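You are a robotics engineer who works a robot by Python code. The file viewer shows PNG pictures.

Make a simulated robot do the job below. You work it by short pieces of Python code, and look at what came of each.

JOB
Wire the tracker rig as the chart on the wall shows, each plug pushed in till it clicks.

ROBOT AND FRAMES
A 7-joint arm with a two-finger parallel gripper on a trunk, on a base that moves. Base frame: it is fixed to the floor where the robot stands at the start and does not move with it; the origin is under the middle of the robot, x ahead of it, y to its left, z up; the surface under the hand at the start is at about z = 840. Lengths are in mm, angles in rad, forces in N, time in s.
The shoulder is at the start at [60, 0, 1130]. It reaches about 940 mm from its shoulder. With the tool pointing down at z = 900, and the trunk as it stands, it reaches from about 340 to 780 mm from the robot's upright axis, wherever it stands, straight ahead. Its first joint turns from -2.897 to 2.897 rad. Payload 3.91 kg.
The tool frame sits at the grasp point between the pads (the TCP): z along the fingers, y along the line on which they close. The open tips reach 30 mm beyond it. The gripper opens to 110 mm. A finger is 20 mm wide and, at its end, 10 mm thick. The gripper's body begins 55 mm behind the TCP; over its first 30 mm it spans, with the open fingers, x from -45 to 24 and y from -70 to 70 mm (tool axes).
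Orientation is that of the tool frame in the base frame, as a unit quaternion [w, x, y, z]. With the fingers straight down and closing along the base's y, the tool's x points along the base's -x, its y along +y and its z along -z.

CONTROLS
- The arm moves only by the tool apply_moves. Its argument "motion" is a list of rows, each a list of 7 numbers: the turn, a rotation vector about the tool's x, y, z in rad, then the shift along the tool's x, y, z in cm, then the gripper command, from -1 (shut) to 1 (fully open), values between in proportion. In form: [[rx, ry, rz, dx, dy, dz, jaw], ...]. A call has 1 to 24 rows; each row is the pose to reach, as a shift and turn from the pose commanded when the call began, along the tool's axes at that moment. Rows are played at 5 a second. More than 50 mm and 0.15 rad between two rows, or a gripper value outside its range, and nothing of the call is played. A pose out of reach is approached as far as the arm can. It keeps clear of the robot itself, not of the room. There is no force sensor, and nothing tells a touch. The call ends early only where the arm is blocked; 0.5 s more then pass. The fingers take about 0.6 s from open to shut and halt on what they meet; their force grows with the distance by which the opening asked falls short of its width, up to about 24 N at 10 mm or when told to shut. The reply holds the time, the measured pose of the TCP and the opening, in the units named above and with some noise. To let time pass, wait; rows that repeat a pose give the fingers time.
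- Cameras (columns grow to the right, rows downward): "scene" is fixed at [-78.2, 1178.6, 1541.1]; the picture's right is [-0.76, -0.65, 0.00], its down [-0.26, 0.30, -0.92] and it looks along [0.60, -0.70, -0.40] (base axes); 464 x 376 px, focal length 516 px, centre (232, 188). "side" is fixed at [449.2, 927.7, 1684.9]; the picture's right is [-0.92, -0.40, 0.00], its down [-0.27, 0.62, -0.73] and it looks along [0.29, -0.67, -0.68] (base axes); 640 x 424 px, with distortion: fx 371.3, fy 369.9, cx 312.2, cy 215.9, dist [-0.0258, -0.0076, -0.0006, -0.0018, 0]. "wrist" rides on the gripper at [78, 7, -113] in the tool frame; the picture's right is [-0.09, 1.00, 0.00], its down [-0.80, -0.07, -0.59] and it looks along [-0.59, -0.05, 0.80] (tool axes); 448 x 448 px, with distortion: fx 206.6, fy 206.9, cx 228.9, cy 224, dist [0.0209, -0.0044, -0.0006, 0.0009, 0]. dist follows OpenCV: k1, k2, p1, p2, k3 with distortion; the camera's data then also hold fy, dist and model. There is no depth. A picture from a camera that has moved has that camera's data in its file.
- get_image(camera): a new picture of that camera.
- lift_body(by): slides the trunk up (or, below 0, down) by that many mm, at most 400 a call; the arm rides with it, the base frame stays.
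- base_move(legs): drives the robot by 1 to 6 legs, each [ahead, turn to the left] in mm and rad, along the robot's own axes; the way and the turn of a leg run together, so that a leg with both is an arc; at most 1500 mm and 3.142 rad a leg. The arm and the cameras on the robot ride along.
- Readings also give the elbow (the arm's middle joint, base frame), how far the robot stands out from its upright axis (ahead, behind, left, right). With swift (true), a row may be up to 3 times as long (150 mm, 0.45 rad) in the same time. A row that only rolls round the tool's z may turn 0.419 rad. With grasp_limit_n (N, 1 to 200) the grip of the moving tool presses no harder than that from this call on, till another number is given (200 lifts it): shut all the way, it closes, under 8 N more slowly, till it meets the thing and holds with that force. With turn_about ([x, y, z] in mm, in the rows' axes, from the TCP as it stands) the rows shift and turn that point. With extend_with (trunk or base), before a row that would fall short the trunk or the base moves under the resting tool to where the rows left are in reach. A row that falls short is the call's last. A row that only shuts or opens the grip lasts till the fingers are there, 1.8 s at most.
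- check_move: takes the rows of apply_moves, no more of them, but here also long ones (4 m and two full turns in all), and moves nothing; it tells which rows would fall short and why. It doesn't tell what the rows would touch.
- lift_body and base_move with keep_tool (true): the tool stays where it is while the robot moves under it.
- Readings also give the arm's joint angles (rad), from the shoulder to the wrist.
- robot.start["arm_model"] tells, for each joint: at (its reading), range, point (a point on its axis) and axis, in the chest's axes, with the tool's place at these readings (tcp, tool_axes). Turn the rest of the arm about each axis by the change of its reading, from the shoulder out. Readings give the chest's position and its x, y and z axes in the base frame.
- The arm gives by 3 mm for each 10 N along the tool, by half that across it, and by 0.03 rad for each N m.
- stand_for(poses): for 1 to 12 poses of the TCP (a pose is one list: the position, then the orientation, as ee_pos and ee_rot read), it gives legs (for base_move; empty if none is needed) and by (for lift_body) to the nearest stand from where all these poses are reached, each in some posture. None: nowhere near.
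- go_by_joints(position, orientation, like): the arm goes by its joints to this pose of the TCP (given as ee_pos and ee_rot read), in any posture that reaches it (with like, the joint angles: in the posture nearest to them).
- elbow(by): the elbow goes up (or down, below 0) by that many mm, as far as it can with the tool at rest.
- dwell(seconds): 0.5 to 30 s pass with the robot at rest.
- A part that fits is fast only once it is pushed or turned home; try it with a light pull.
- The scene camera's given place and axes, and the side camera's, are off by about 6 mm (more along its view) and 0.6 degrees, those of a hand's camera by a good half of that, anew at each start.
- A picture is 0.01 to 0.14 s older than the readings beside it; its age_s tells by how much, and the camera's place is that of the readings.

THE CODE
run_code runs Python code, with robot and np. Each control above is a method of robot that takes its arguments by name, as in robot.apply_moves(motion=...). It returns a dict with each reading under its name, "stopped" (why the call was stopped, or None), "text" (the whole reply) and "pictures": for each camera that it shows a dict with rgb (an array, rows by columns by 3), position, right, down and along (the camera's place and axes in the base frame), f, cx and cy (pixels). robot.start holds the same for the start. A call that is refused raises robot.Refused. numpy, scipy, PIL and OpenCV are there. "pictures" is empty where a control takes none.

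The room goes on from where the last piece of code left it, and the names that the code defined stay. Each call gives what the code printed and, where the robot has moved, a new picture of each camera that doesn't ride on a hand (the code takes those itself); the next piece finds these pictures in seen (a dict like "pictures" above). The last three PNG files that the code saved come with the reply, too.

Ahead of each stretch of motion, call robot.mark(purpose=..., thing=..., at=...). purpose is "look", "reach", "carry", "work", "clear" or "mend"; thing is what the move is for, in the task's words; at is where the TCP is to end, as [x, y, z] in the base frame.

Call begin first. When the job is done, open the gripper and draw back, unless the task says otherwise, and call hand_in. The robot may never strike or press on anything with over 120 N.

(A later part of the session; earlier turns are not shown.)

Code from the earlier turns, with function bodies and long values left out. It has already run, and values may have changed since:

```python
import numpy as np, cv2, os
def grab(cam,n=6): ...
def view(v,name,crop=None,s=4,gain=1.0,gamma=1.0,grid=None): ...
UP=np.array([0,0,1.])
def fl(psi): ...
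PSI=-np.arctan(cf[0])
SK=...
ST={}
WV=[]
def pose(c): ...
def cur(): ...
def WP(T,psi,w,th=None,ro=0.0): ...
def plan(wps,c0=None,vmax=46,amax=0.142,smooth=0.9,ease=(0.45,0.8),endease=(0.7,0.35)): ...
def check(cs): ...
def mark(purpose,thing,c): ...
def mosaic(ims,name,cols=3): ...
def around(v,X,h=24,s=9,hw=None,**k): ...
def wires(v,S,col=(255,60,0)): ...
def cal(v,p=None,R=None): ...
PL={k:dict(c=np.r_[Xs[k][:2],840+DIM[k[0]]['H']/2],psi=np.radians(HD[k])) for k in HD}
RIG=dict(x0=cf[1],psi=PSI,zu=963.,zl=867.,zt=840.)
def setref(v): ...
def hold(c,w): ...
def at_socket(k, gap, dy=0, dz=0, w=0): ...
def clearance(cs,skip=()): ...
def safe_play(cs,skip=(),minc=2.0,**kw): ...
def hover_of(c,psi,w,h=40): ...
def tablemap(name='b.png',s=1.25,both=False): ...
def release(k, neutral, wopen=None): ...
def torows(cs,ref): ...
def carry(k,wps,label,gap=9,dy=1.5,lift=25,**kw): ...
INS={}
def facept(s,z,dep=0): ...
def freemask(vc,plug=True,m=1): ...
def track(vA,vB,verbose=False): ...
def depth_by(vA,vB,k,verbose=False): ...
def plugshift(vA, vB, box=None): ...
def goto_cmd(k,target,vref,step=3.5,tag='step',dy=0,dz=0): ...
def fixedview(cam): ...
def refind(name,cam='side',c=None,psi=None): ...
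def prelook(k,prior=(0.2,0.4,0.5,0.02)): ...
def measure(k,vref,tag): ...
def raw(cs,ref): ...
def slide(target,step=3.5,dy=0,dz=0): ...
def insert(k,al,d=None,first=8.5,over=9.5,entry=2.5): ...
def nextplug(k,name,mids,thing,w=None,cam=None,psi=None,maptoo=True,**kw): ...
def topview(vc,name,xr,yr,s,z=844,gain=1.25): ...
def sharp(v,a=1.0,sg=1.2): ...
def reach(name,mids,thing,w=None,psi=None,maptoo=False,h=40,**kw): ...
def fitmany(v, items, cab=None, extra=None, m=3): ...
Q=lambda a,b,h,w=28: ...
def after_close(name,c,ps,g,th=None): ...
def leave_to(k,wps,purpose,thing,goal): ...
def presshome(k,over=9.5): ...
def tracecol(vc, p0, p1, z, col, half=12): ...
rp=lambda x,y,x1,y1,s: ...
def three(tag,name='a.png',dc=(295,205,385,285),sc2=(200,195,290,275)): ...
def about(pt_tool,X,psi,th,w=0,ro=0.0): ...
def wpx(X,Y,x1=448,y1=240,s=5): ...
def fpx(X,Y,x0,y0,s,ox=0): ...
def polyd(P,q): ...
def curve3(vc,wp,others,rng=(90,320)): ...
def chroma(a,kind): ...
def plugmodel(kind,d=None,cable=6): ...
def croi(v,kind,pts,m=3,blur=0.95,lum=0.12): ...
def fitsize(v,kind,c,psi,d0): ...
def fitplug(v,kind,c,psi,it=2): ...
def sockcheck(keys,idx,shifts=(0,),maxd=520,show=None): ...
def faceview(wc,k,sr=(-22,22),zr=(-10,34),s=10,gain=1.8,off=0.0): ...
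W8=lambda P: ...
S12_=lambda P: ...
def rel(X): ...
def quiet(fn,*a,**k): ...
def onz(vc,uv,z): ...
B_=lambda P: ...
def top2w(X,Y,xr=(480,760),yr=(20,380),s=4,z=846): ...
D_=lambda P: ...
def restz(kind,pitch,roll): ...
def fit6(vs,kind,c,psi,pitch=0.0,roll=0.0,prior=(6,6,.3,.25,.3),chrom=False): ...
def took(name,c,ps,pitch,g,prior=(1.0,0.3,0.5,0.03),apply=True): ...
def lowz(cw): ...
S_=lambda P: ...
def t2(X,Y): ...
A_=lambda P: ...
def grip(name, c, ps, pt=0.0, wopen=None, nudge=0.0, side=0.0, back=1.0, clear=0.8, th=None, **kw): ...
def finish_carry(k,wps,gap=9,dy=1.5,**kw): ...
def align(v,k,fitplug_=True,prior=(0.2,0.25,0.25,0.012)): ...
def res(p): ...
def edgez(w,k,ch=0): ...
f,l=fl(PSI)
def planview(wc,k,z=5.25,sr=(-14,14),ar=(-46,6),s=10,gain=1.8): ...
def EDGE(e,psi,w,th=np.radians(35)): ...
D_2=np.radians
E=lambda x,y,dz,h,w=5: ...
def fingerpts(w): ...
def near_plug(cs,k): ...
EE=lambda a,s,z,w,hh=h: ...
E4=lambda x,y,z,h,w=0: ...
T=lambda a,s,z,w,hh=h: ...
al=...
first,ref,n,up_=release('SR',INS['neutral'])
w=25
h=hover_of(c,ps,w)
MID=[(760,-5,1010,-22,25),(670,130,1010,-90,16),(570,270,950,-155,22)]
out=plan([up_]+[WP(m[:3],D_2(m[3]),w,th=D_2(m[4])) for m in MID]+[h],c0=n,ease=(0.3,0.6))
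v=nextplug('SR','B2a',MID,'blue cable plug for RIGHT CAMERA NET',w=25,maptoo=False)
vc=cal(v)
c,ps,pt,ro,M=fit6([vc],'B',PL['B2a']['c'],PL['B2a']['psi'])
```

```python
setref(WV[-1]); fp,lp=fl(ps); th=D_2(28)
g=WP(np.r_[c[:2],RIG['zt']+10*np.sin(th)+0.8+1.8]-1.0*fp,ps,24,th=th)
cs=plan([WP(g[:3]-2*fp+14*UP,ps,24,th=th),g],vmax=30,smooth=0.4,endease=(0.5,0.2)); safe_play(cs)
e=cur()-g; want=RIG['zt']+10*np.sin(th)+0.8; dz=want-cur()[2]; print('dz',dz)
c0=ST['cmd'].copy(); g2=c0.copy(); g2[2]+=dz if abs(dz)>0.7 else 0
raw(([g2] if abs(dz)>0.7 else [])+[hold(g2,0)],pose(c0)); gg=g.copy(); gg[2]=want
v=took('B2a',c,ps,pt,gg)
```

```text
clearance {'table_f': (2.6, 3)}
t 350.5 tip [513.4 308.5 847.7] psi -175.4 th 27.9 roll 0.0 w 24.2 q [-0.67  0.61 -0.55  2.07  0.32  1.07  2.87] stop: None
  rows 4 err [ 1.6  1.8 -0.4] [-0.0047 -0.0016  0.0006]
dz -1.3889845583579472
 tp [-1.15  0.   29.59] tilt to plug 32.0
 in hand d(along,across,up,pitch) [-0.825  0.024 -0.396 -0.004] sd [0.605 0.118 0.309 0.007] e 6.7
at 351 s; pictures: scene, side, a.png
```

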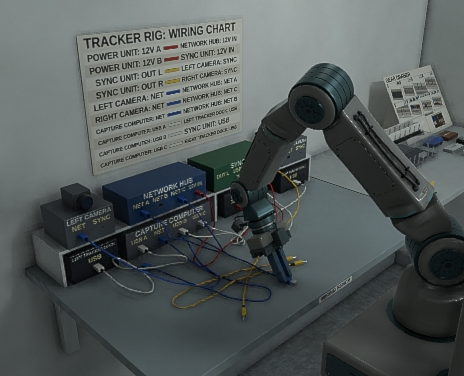

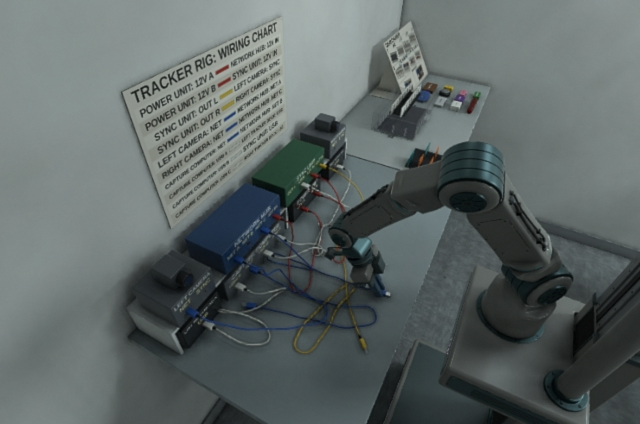

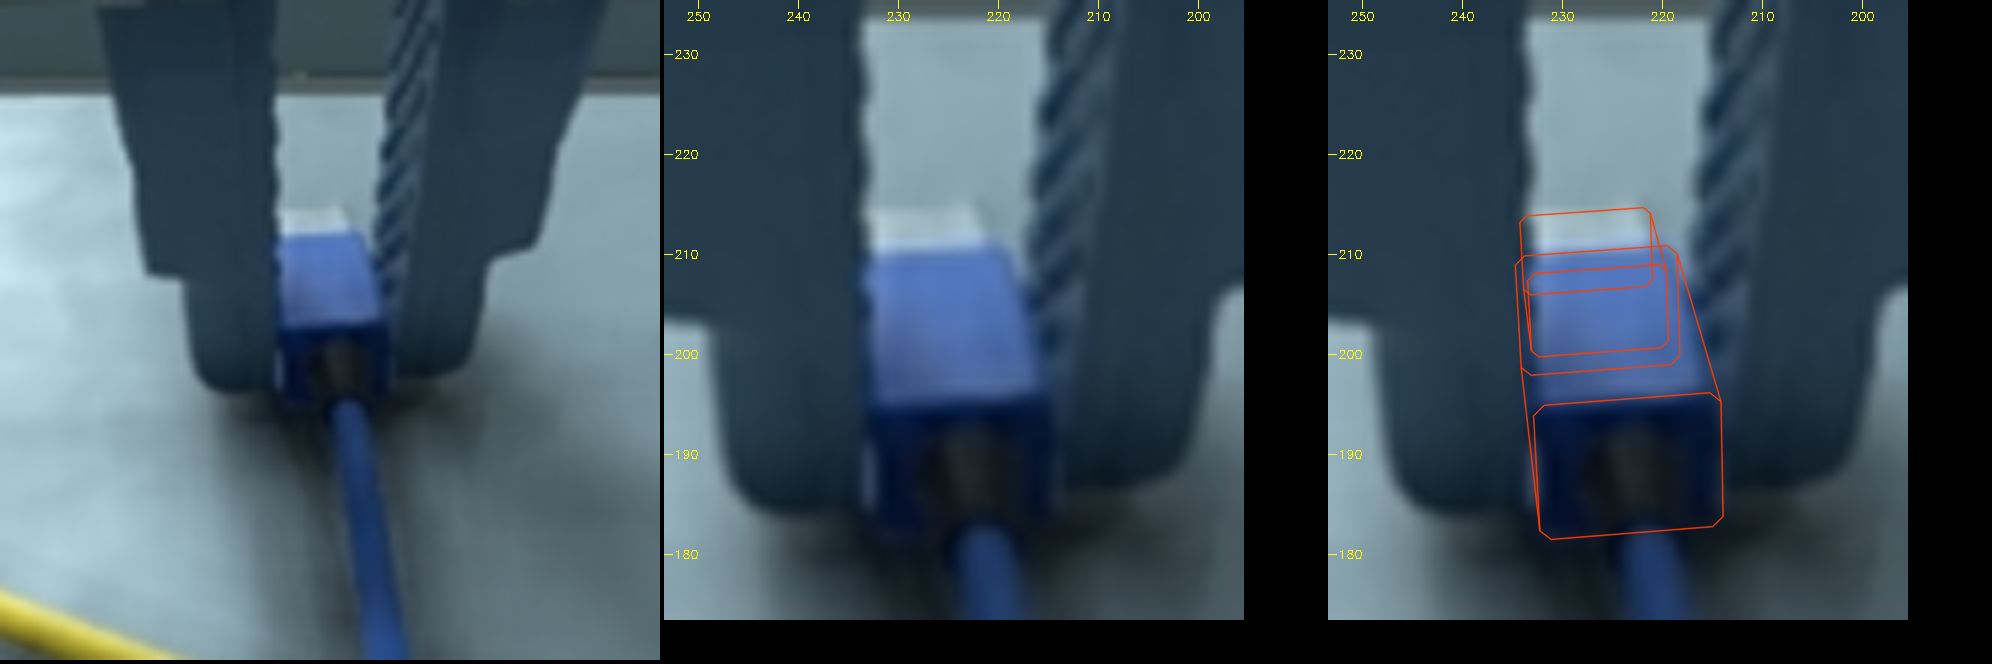

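```python
c0=cur(); mark('carry','blue cable plug to RIGHT CAMERA NET',at_socket('RCnet',-12))
cs=plan([np.r_[c0[:3]+UP*18,c0[3:]],WP([497,280,895],D_2(-166),0),WP([492,165,935],D_2(-130),0),WP([520,55,965],D_2(-95),0)],vmax=36,ease=(0.35,0.7),endease=(0.8,0.5))
safe_play(cs); tablemap('b.png',s=1.3)
gs=grab('side',4); gc=grab('scene',4)
mosaic([view(gs,None,(245,205,365,315),6.5,1.7,0.9,10),view(gc,None,(155,195,295,300),7,2.0,0.9,10)],'a.png',2)
```

```text
clearance {'table_f': (12.0, 0)}
t 354.0 tip [519.8  56.  965.1] psi -95.3 th 29.9 roll -0.0 w 13.1 q [-0.52  0.18 -0.74  2.27 -0.61  0.74  1.83] stop: None
  rows 12 err [-0.2  1.   0.1] [-0.005  -0.001  -0.0002]
at 354 s; pictures: scene, side, b.png, a.png
```

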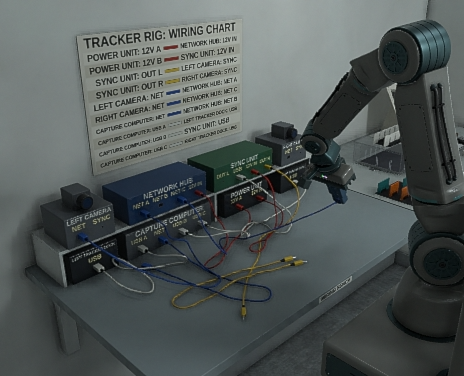

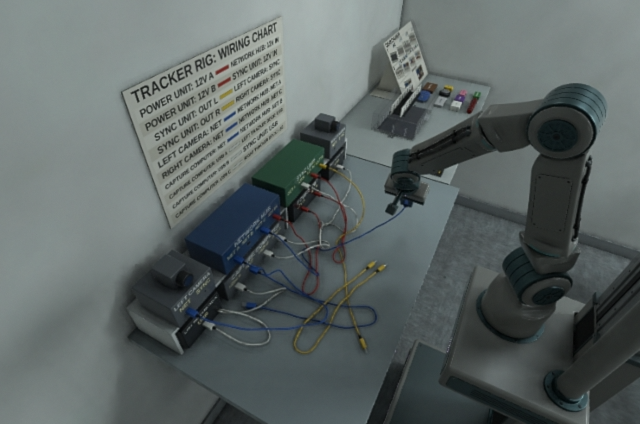

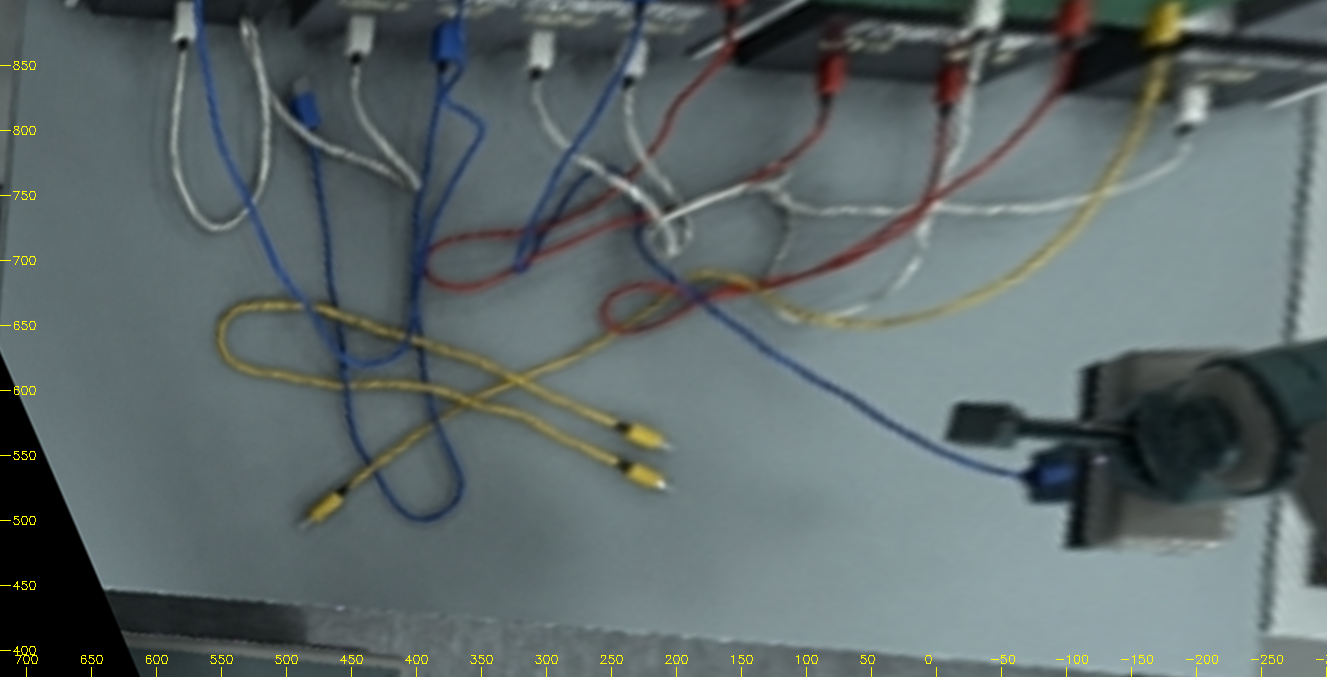

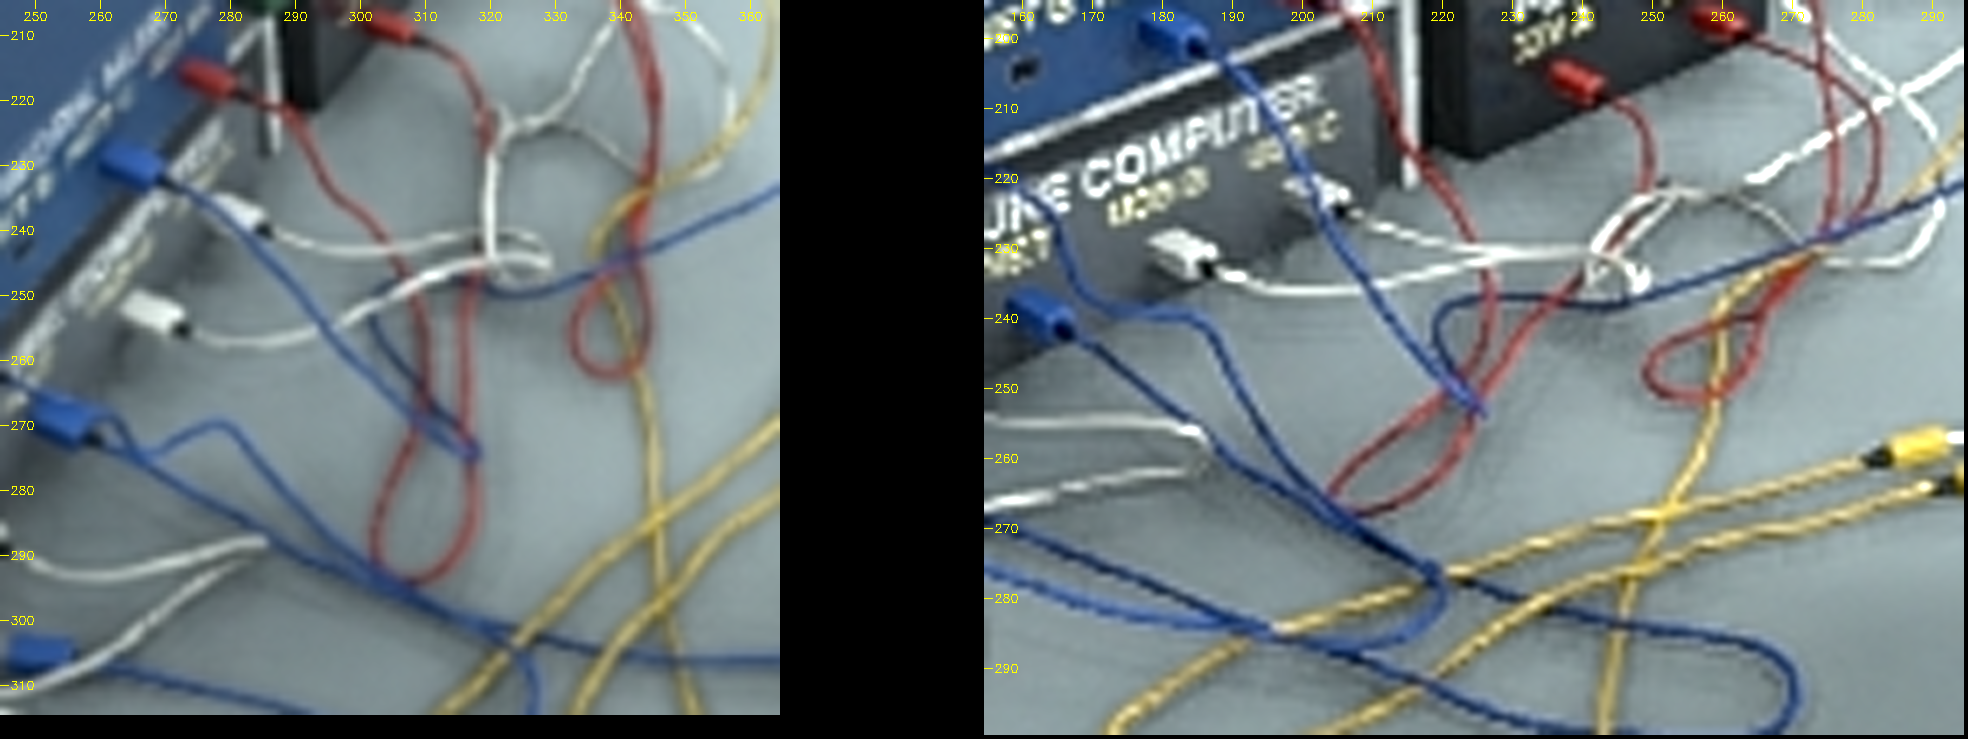

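```python
c0=ST['cmd'].copy()
cs=plan([WP([505,-20,985],D_2(-80),0),WP([520,-95,1000],D_2(-62),0)],c0=c0,vmax=30,ease=(0.5,0.8),endease=(0.8,0.5))
safe_play(cs,ref=pose(c0)); tablemap('b.png',s=1.3)
gs=grab('side',4); gc=grab('scene',4)
mosaic([view(gs,None,(245,190,365,300),6.5,1.7,0.9,10),view(gc,None,(165,185,305,290),7,2.0,0.9,10)],'a.png',2)
```

```text
clearance {}
t 356.0 tip [ 519.1  -95.6 1002.8] psi -62.0 th 30.2 roll -0.0 w 13.1 q [ 0.03  0.14 -0.67  2.17 -0.21  0.37  0.51] stop: None
  rows 7 err [-0.9 -0.6  2.8] [ 0.0008  0.0027 -0.0002]
at 356 s; pictures: scene, side, b.png, a.png
```

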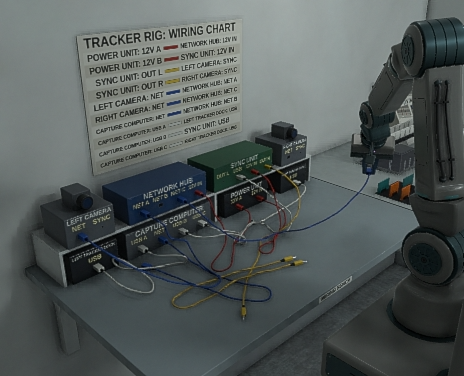

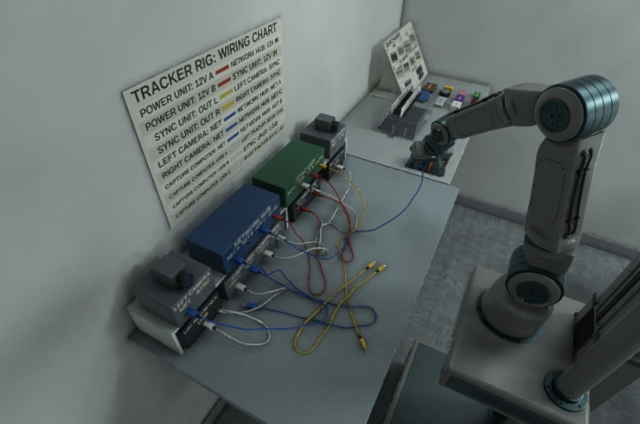

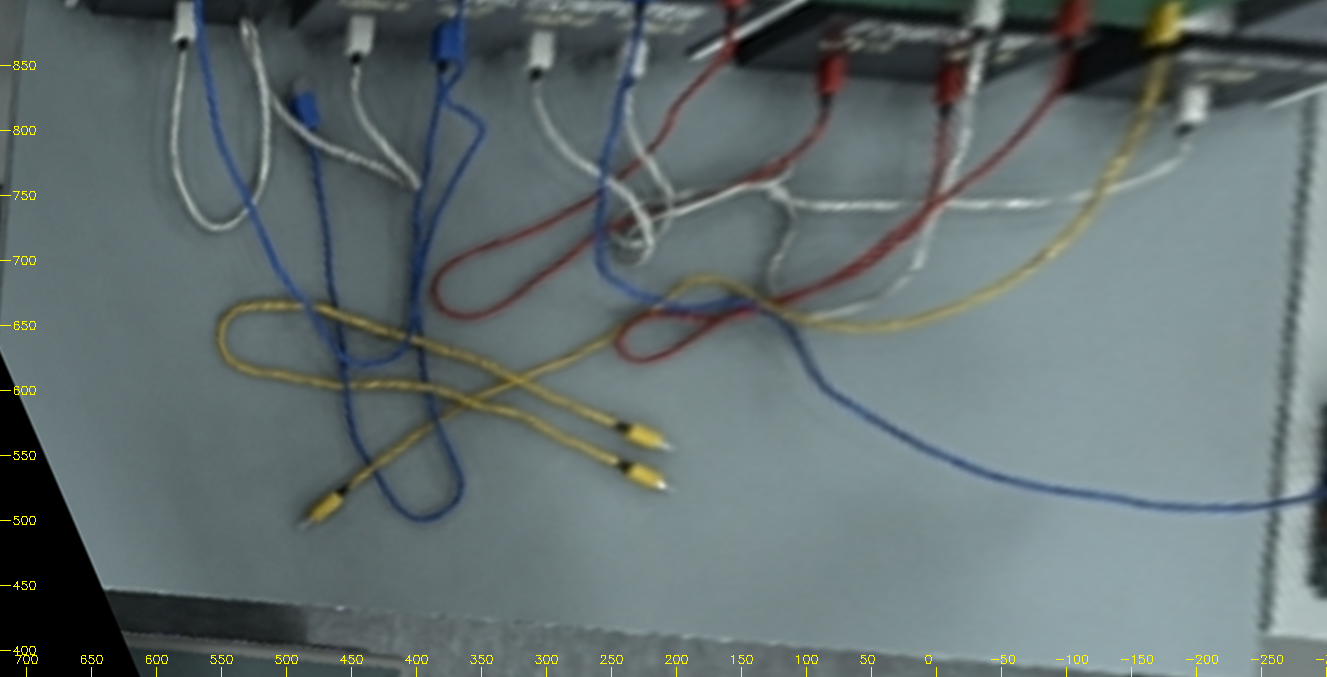

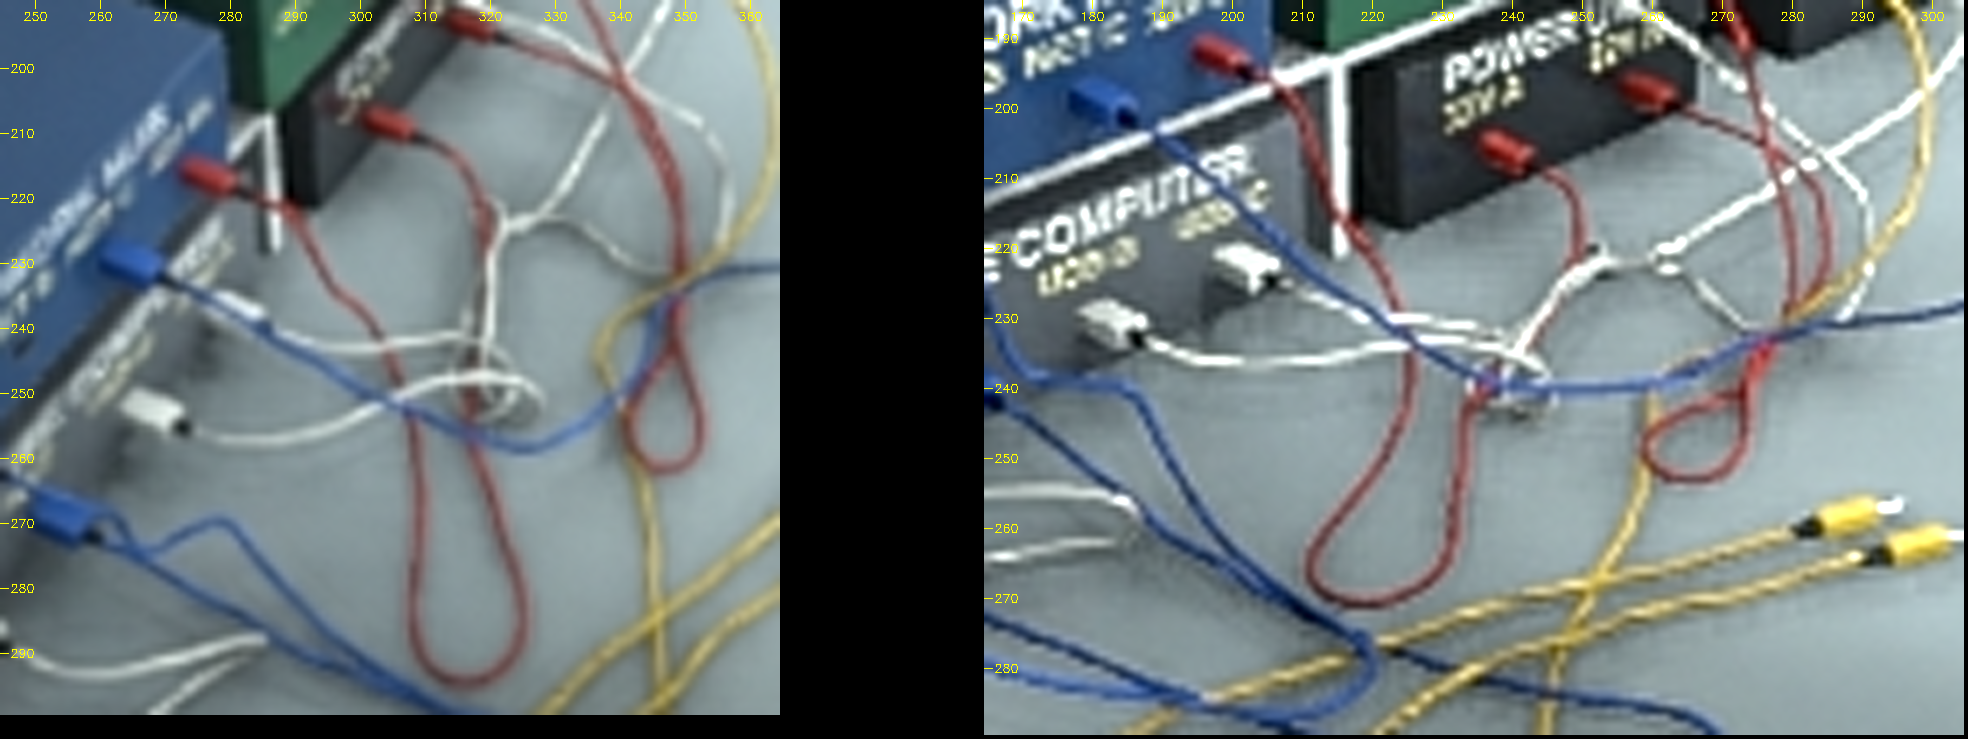

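```python
al=finish_carry('RCnet',[WP([615,-135,1005],D_2(-38),0),WP([715,-135,985],D_2(-12),0)])
tablemap('b.png',s=1.3)
```

```text
clearance {}
t 358.4 tip [ 791.7 -132.4  962.7] psi -4.8 th 32.3 roll -0.3 w 13.1 q [ 0.65  0.73  0.1   1.32  0.38  0.65 -0.84] stop: None
  rows 10 err [-0.2  0.1  0. ] [-0.0017  0.0006 -0.0046]
pre RCnet | RCsync 0.6/0.1
 localized [0.26 0.25 0.29] [-0.  -0.1 -0.1] rms 0.08
 plug px since grip (array([ 0.22, -3.53]), 0.85) | socket d(y,z) [-0.04  0.16] e 2.9 px 102
 socket-tip (ahead,left,up): map [ 9.02 -2.26 -0.9 ] picture [ 9.02 -2.3  -0.75]
 elbow [399.4, 75.8, 1291.2]
at 358 s; pictures: scene, side, a.png, b.png
```

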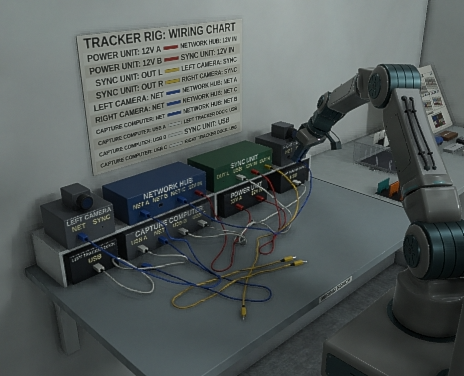

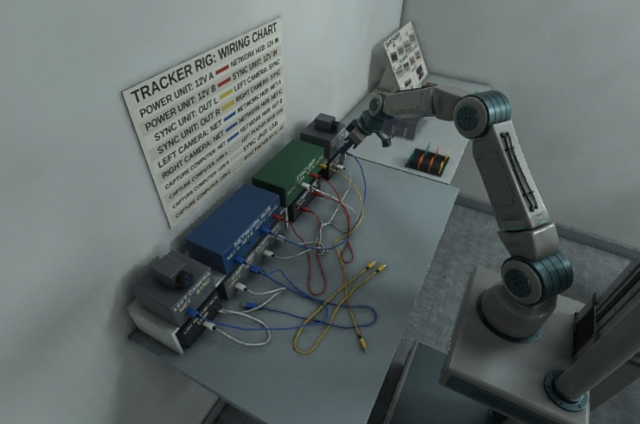

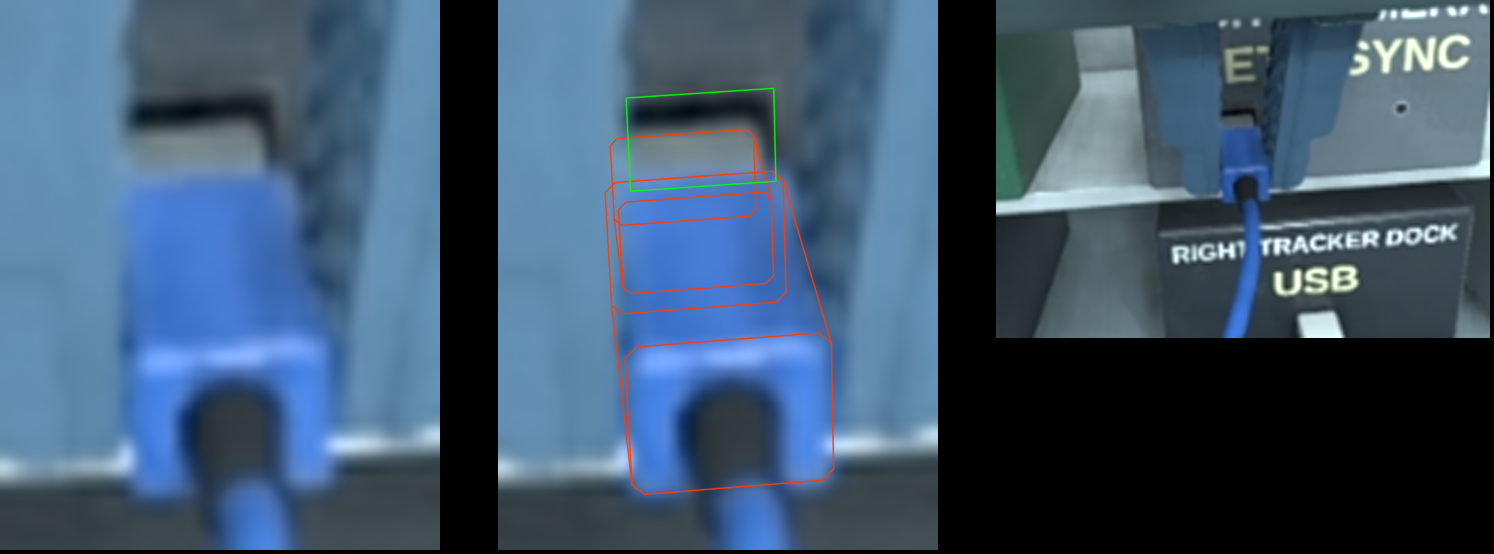

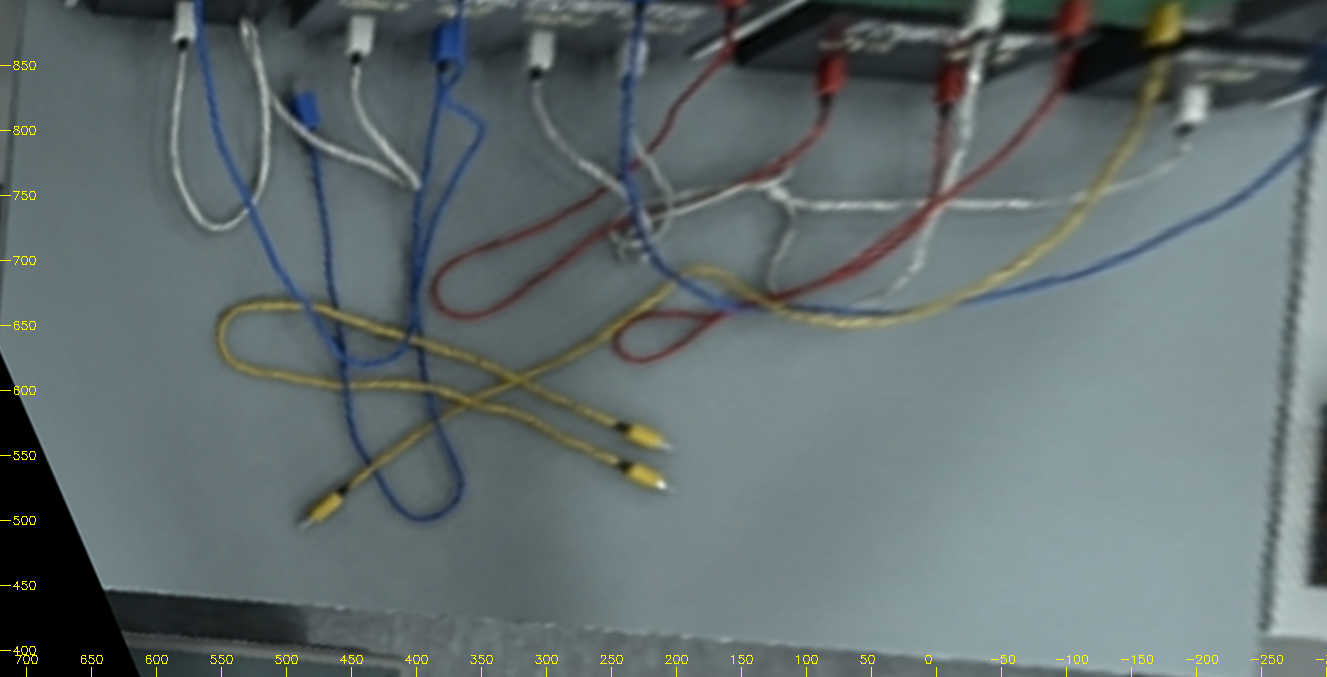

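```python
ok=insert('RCnet',al,d=(9.02,-2.15,-1.2))
for i in (-3,-2,-1): print(WV[i]['tag'],[float(x) for x in edgez(WV[i],'RCnet',2)])
wc=cal(WV[-4])
mosaic([planview(cal(WV[-1]),'RCnet',z=5.6),planview(wc,'SR',z=0,sr=(-22,22),gain=1.5),planview(wc,'S12',z=0,sr=(-22,22),gain=1.5),around(sharp(wc,.5),SK['SR']-15*f,22,12,gain=1.5)],'b.png',4)
```

```text
correction [ 9.02 -2.15 -1.2 ]
 in cmd 8.5 depth 4.35 (of 12.0) lag 4.1 left -0.05 up 0.36 | read [-3.2 -0.4  0.8] [ 4. -4.  2.] plug px [-0.01 -0.09] 0.09 w 13.1 
 home cmd 21.0 depth 9.65 (of 12.0) lag 11.3 left -0.22 up 0.56 | read [-10.7  -0.7   0.9] [  4. -23.   5.] plug px [-0.08 -0.18] 0.15 w 13.1 
 pull cmd 6.2 depth 9.32 (of 12.0) lag -3.2 left -0.11 up 0.67 | read [ 4.1 -0.6  0. ] [-2.  9. -6.] plug px [-0.07 -0.14] 0.12 w 13.1 
 OK
in RCnet [2.82, 14.4, -11.58]
home RCnet [5.27, 14.51, -9.25]
pull RCnet [4.92, 14.56, -9.64]
at 362 s; pictures: scene, side, a.png
```

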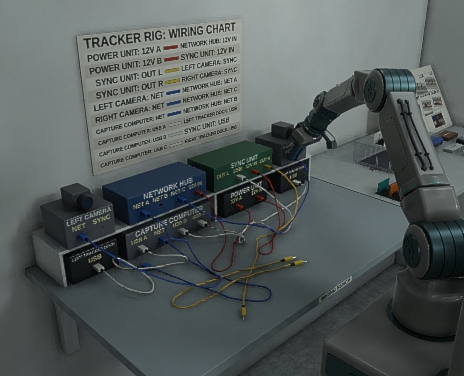

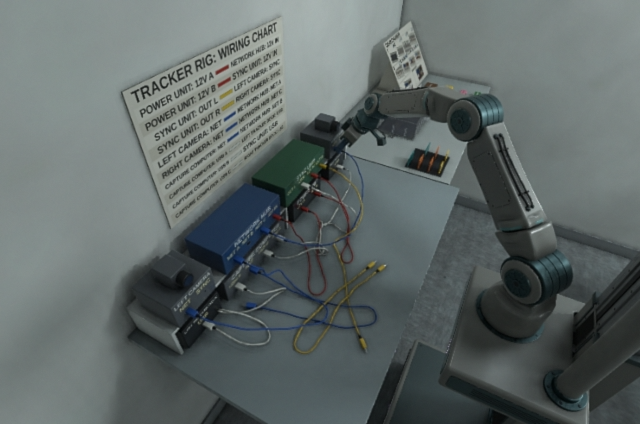

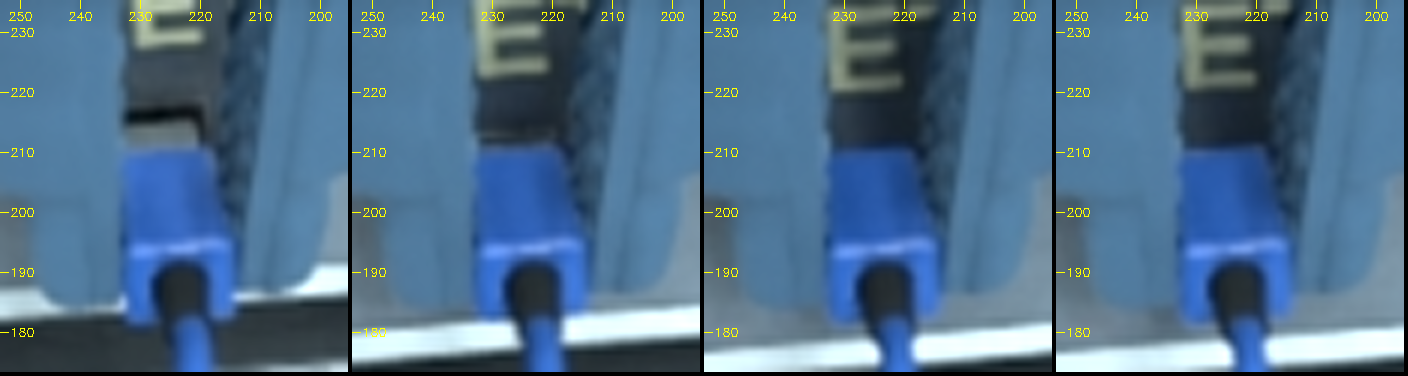

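```python
mosaic([planview(wc,'SR',z=0,sr=(-22,22),gain=1.5),planview(wc,'S12',z=0,sr=(-22,22),gain=1.5),around(sharp(wc,.5),SK['SR']-15*f,22,12,gain=1.5)],'c.png',3)
c,ps=refind('Y2a','side',c=np.array([563,222,846.]),psi=D_2(-114)); cb,psb=refind('Y2b','side',c=np.array([531,222,846.]),psi=D_2(-116))
first,ref,n,up_=release('RCnet',INS['neutral']); w=22; h=hover_of(c,ps,w)
for MID in ([(745,-110,1010,-20,25),(650,30,1000,-62,18),(580,190,935,-103,24)],[(745,-110,1010,-20,32),(650,30,1000,-62,32),(580,190,935,-103,30)]):
    out=plan([up_]+[WP(m[:3],D_2(m[3]),w,th=D_2(m[4])) for m in MID]+[h],c0=n,ease=(0.3,0.6)); t=check(out); print(len(out),clearance(out,('RCnet',)),t)
    if 'every row' in t: break
v=nextplug('RCnet','Y2a',MID,'yellow cable plug for LEFT CAMERA SYNC',w=22,maptoo=False)
vc=cal(v); c,ps,pt,ro,M=fit6([vc],'Y',PL['Y2a']['c'],PL['Y2a']['psi'],pitch=-0.02,prior=(6,6,.3,.25,.05),chrom=True)
mosaic([around(vc,c,30,14,gain=1.2,draw=wires(vc,M))],'b.png',2)
```

```text
Y2a by side [565.7 228.3 845.8] psi -114.0 e 3.0 moved [2.7 6.3 0. ]
Y2b by side [535.6 228.4 845.8] psi -116.9 e 2.4 moved [4.6 6.4 0. ]
17 {'rig': (13.4, 0)} every row is in reach
 clearance {'rig': (13.4, 0)} then {}
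t 362.2 tip [ 810.5 -135.2  962. ] psi -4.8 th 32.4 roll 0.2 w 28.1 q [ 0.63  0.78  0.09  1.23  0.37  0.68 -0.81] stop: None
  rows 2 err [ 0.2  0.3 -0.5] [-0.0014  0.0027  0.0037]
t 366.1 tip [570.  236.2 886.8] psi -113.9 th 29.9 roll 0.0 w 22.3 q [-0.88  0.58 -0.74  2.06 -0.09  0.9   2.15] stop: None
  rows 17 err [ 0.2 -1.2 -0. ] [ 0.0016 -0.0019  0.0008]
Y2a [566.1 225.8 845.8] psi -113.2 e 4.0 moved [ 0.5 -2.5  0. ] socket obs 0
[566.3 226.1 846. ] psi/pitch/roll [-113.2   -0.8   -1.8] e 3.7 [0.11 0.17 0.   0.01 0.04]
at 366 s; pictures: scene, side, c.png, a.png, b.png
```

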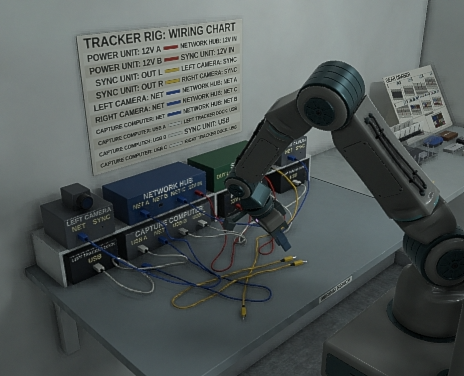

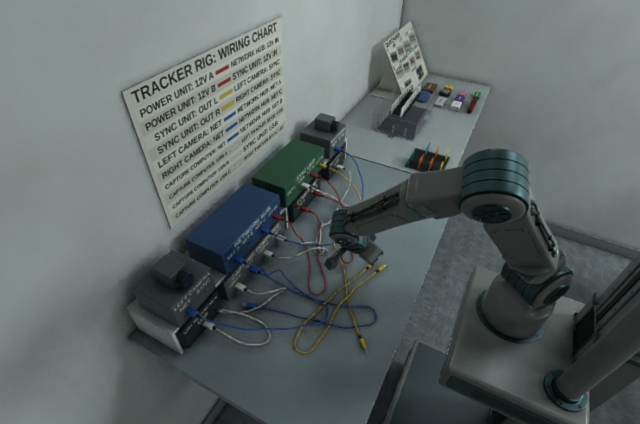

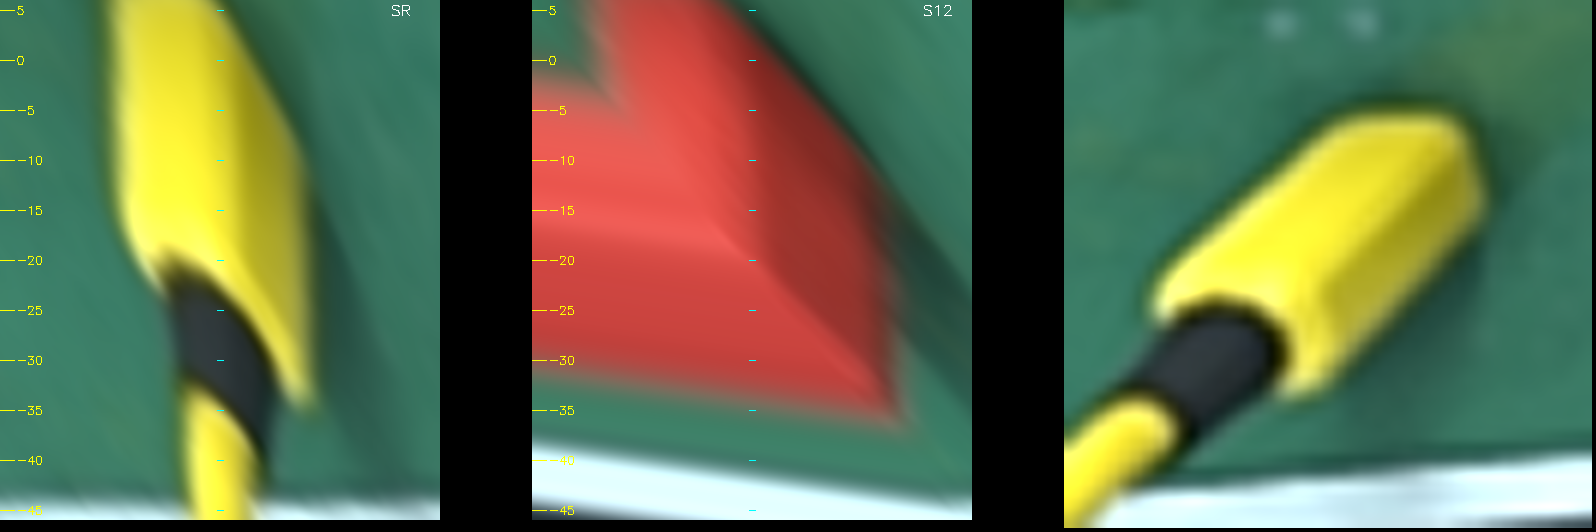

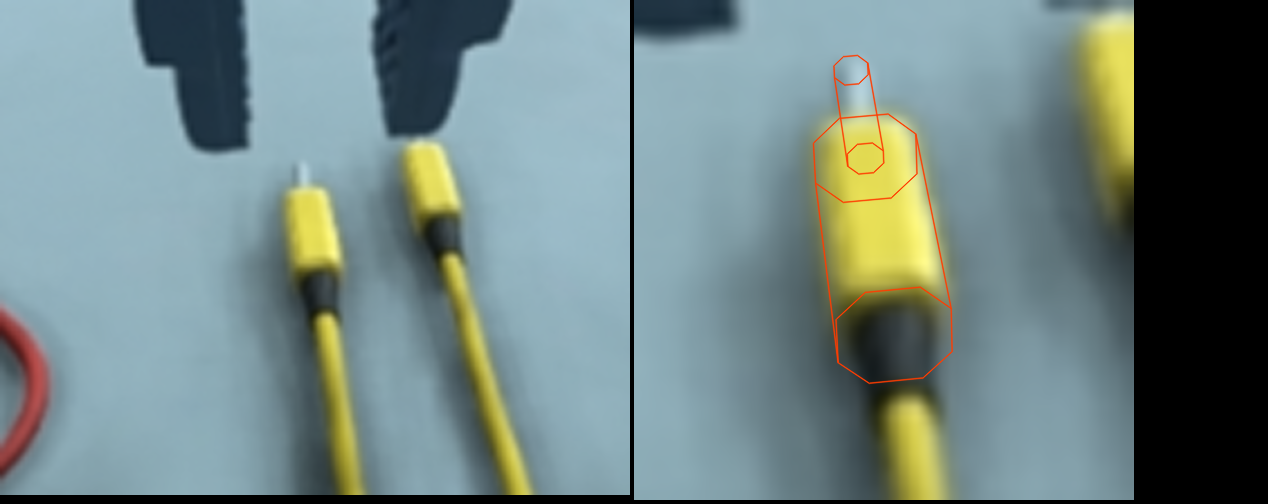

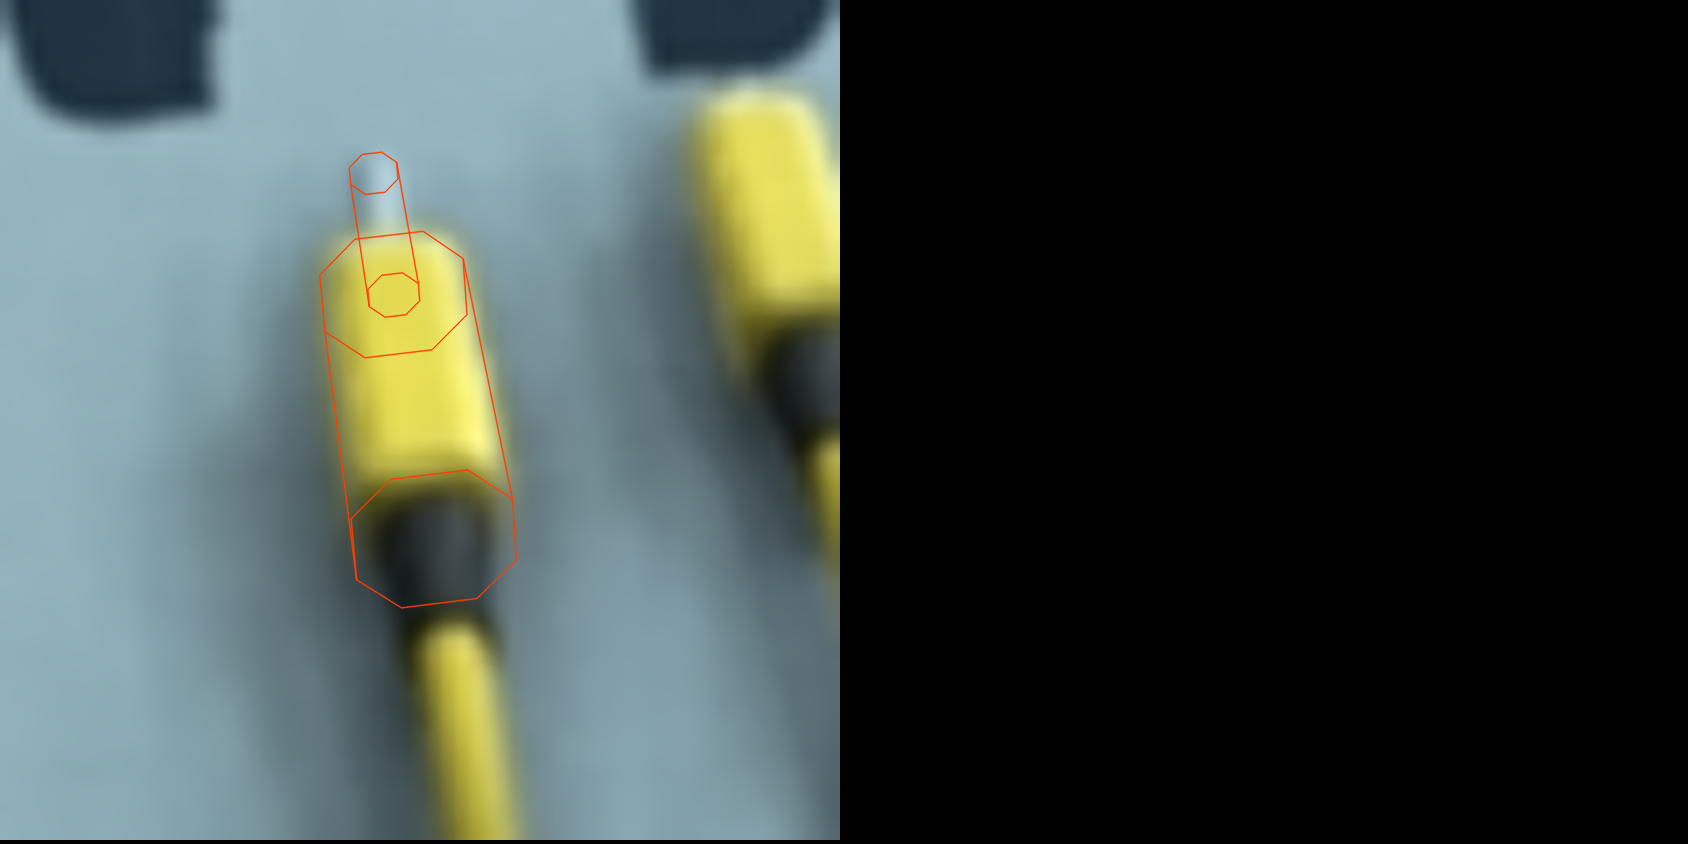

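```python
v=grip('Y2a',c,ps,pt,wopen=18.5,side=0.8,clear=0.4,back=0.8,th=D_2(30),prior=(1.0,0.3,0.4,0.02),apply=False)
MIDS=[WP([560,235,900],D_2(-106),0),WP([535,310,972],D_2(-75),0),WP([508,430,1025],D_2(-35),0),WP([585,540,1040],D_2(-10),0),WP([725,562,1000],PSI,0)]
c0=cur(); cs=plan([np.r_[c0[:3]+UP*20,c0[3:]]]+MIDS+[at_socket('LCsync',26,dy=1.5,dz=2),at_socket('LCsync',8,dy=1.5)]); print(len(cs),clearance(cs),check(cs))
```

```text
clearance {'table_f': (0.4, 5)}
t 367.8 tip [566.1 227.6 846.4] psi -112.9 th 30.1 roll -0.1 w 8.8 q [-0.84  0.66 -0.7   2.09 -0.06  0.79  2.13] stop: None
  rows 6 err [-1.3  1.   0.2] [ 0.0049  0.002  -0.0015]
 tp [-0.52  0.   30.75] tilt to plug 30.9
 in hand d(along,across,up,pitch) [ 0.439  0.313 -0.005 -0.026] sd [0.536 0.122 0.297 0.009] e 13.6
21 {'table_f': (19.7, 0)} every row is in reach
at 368 s; pictures: scene, side, a.png
```

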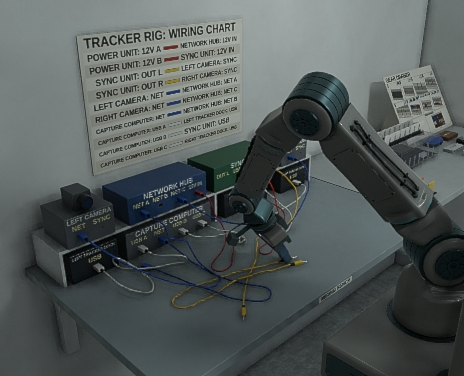

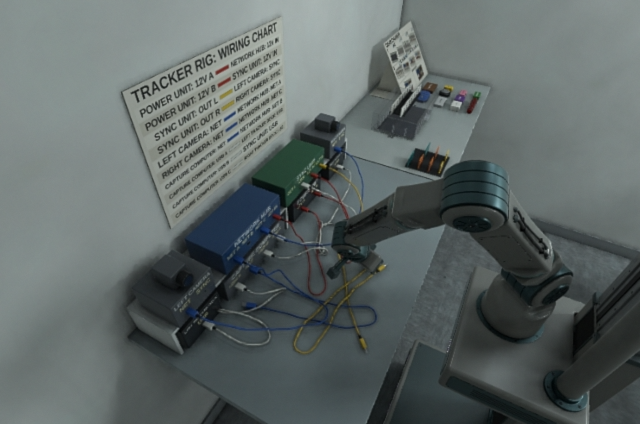

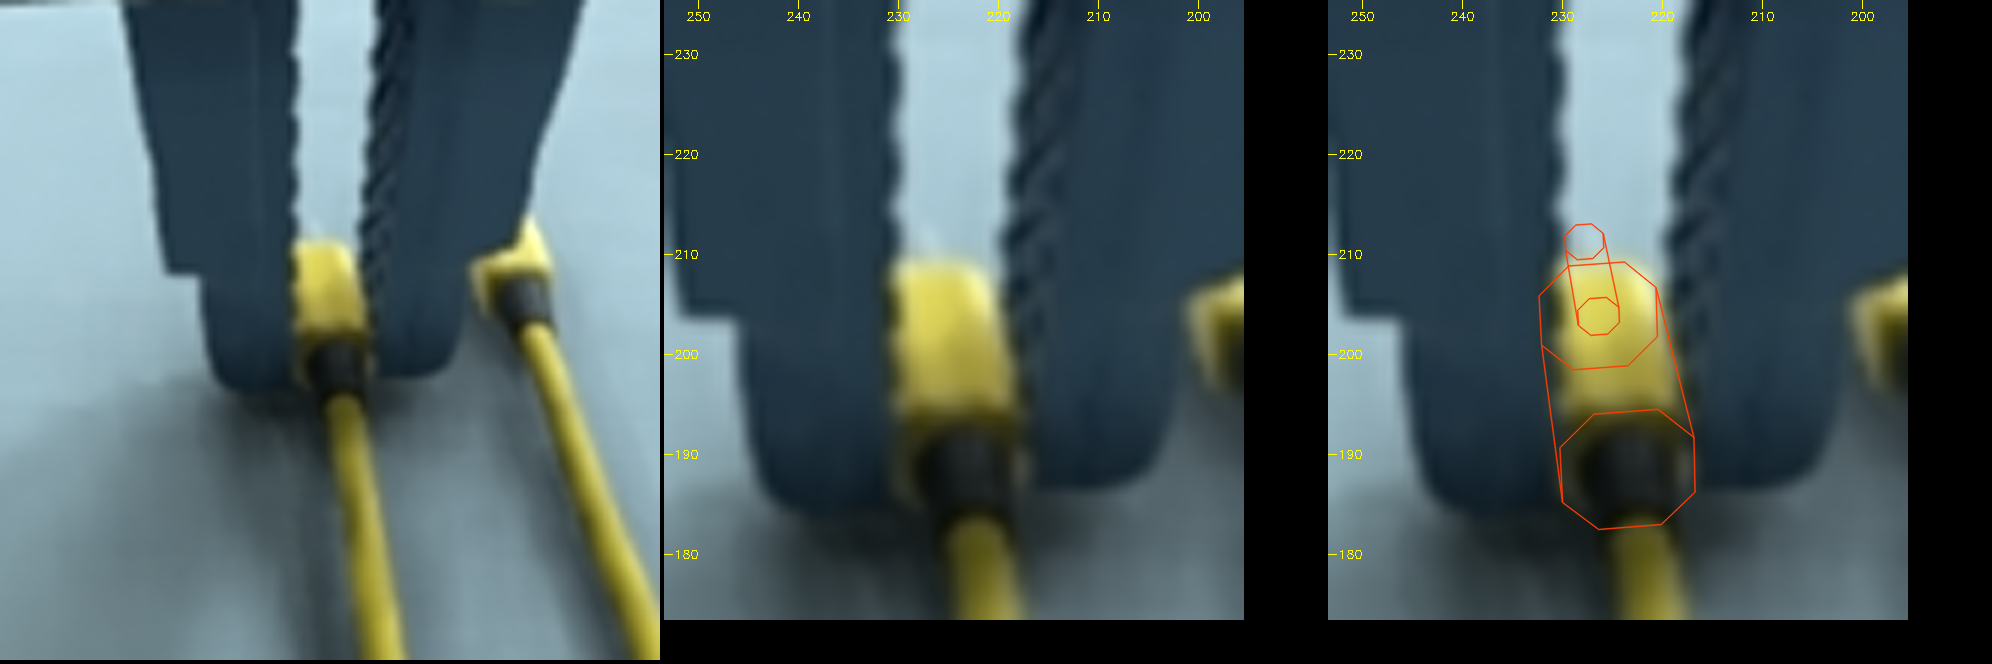

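```python
al=carry('LCsync',MIDS,'yellow cable plug to LEFT CAMERA SYNC',lift=20,gap=8,vmax=42)
tablemap('b.png',s=1.3)
```

```text
clearance {'table_f': (14.4, 0)}
t 372.7 tip [849.5 559.9 966.3] psi -5.2 th 30.8 roll 0.1 w 8.8 q [-0.78  0.78 -0.32  1.23 -0.12  0.7   0.69] stop: None
  rows 22 err [ 1.7 -0.4  2.6] [-0.0078 -0.0031  0.0021]
pre LCsync | HB 0.7/0.1
 localized [-0.15  0.04 -0.47] [-0.2  0.1  0.3] rms 0.07
 plug px since grip (array([0.07, 0.44]), 0.95) | socket d(y,z) [-0.54  0.  ] e 3.0 px 43
 socket-tip (ahead,left,up): map [ 6.3  -1.43 -1.98] picture [ 6.3  -1.96 -1.98]
 elbow [421.2, 436.6, 1271.4]
at 373 s; pictures: scene, side, a.png, b.png
```

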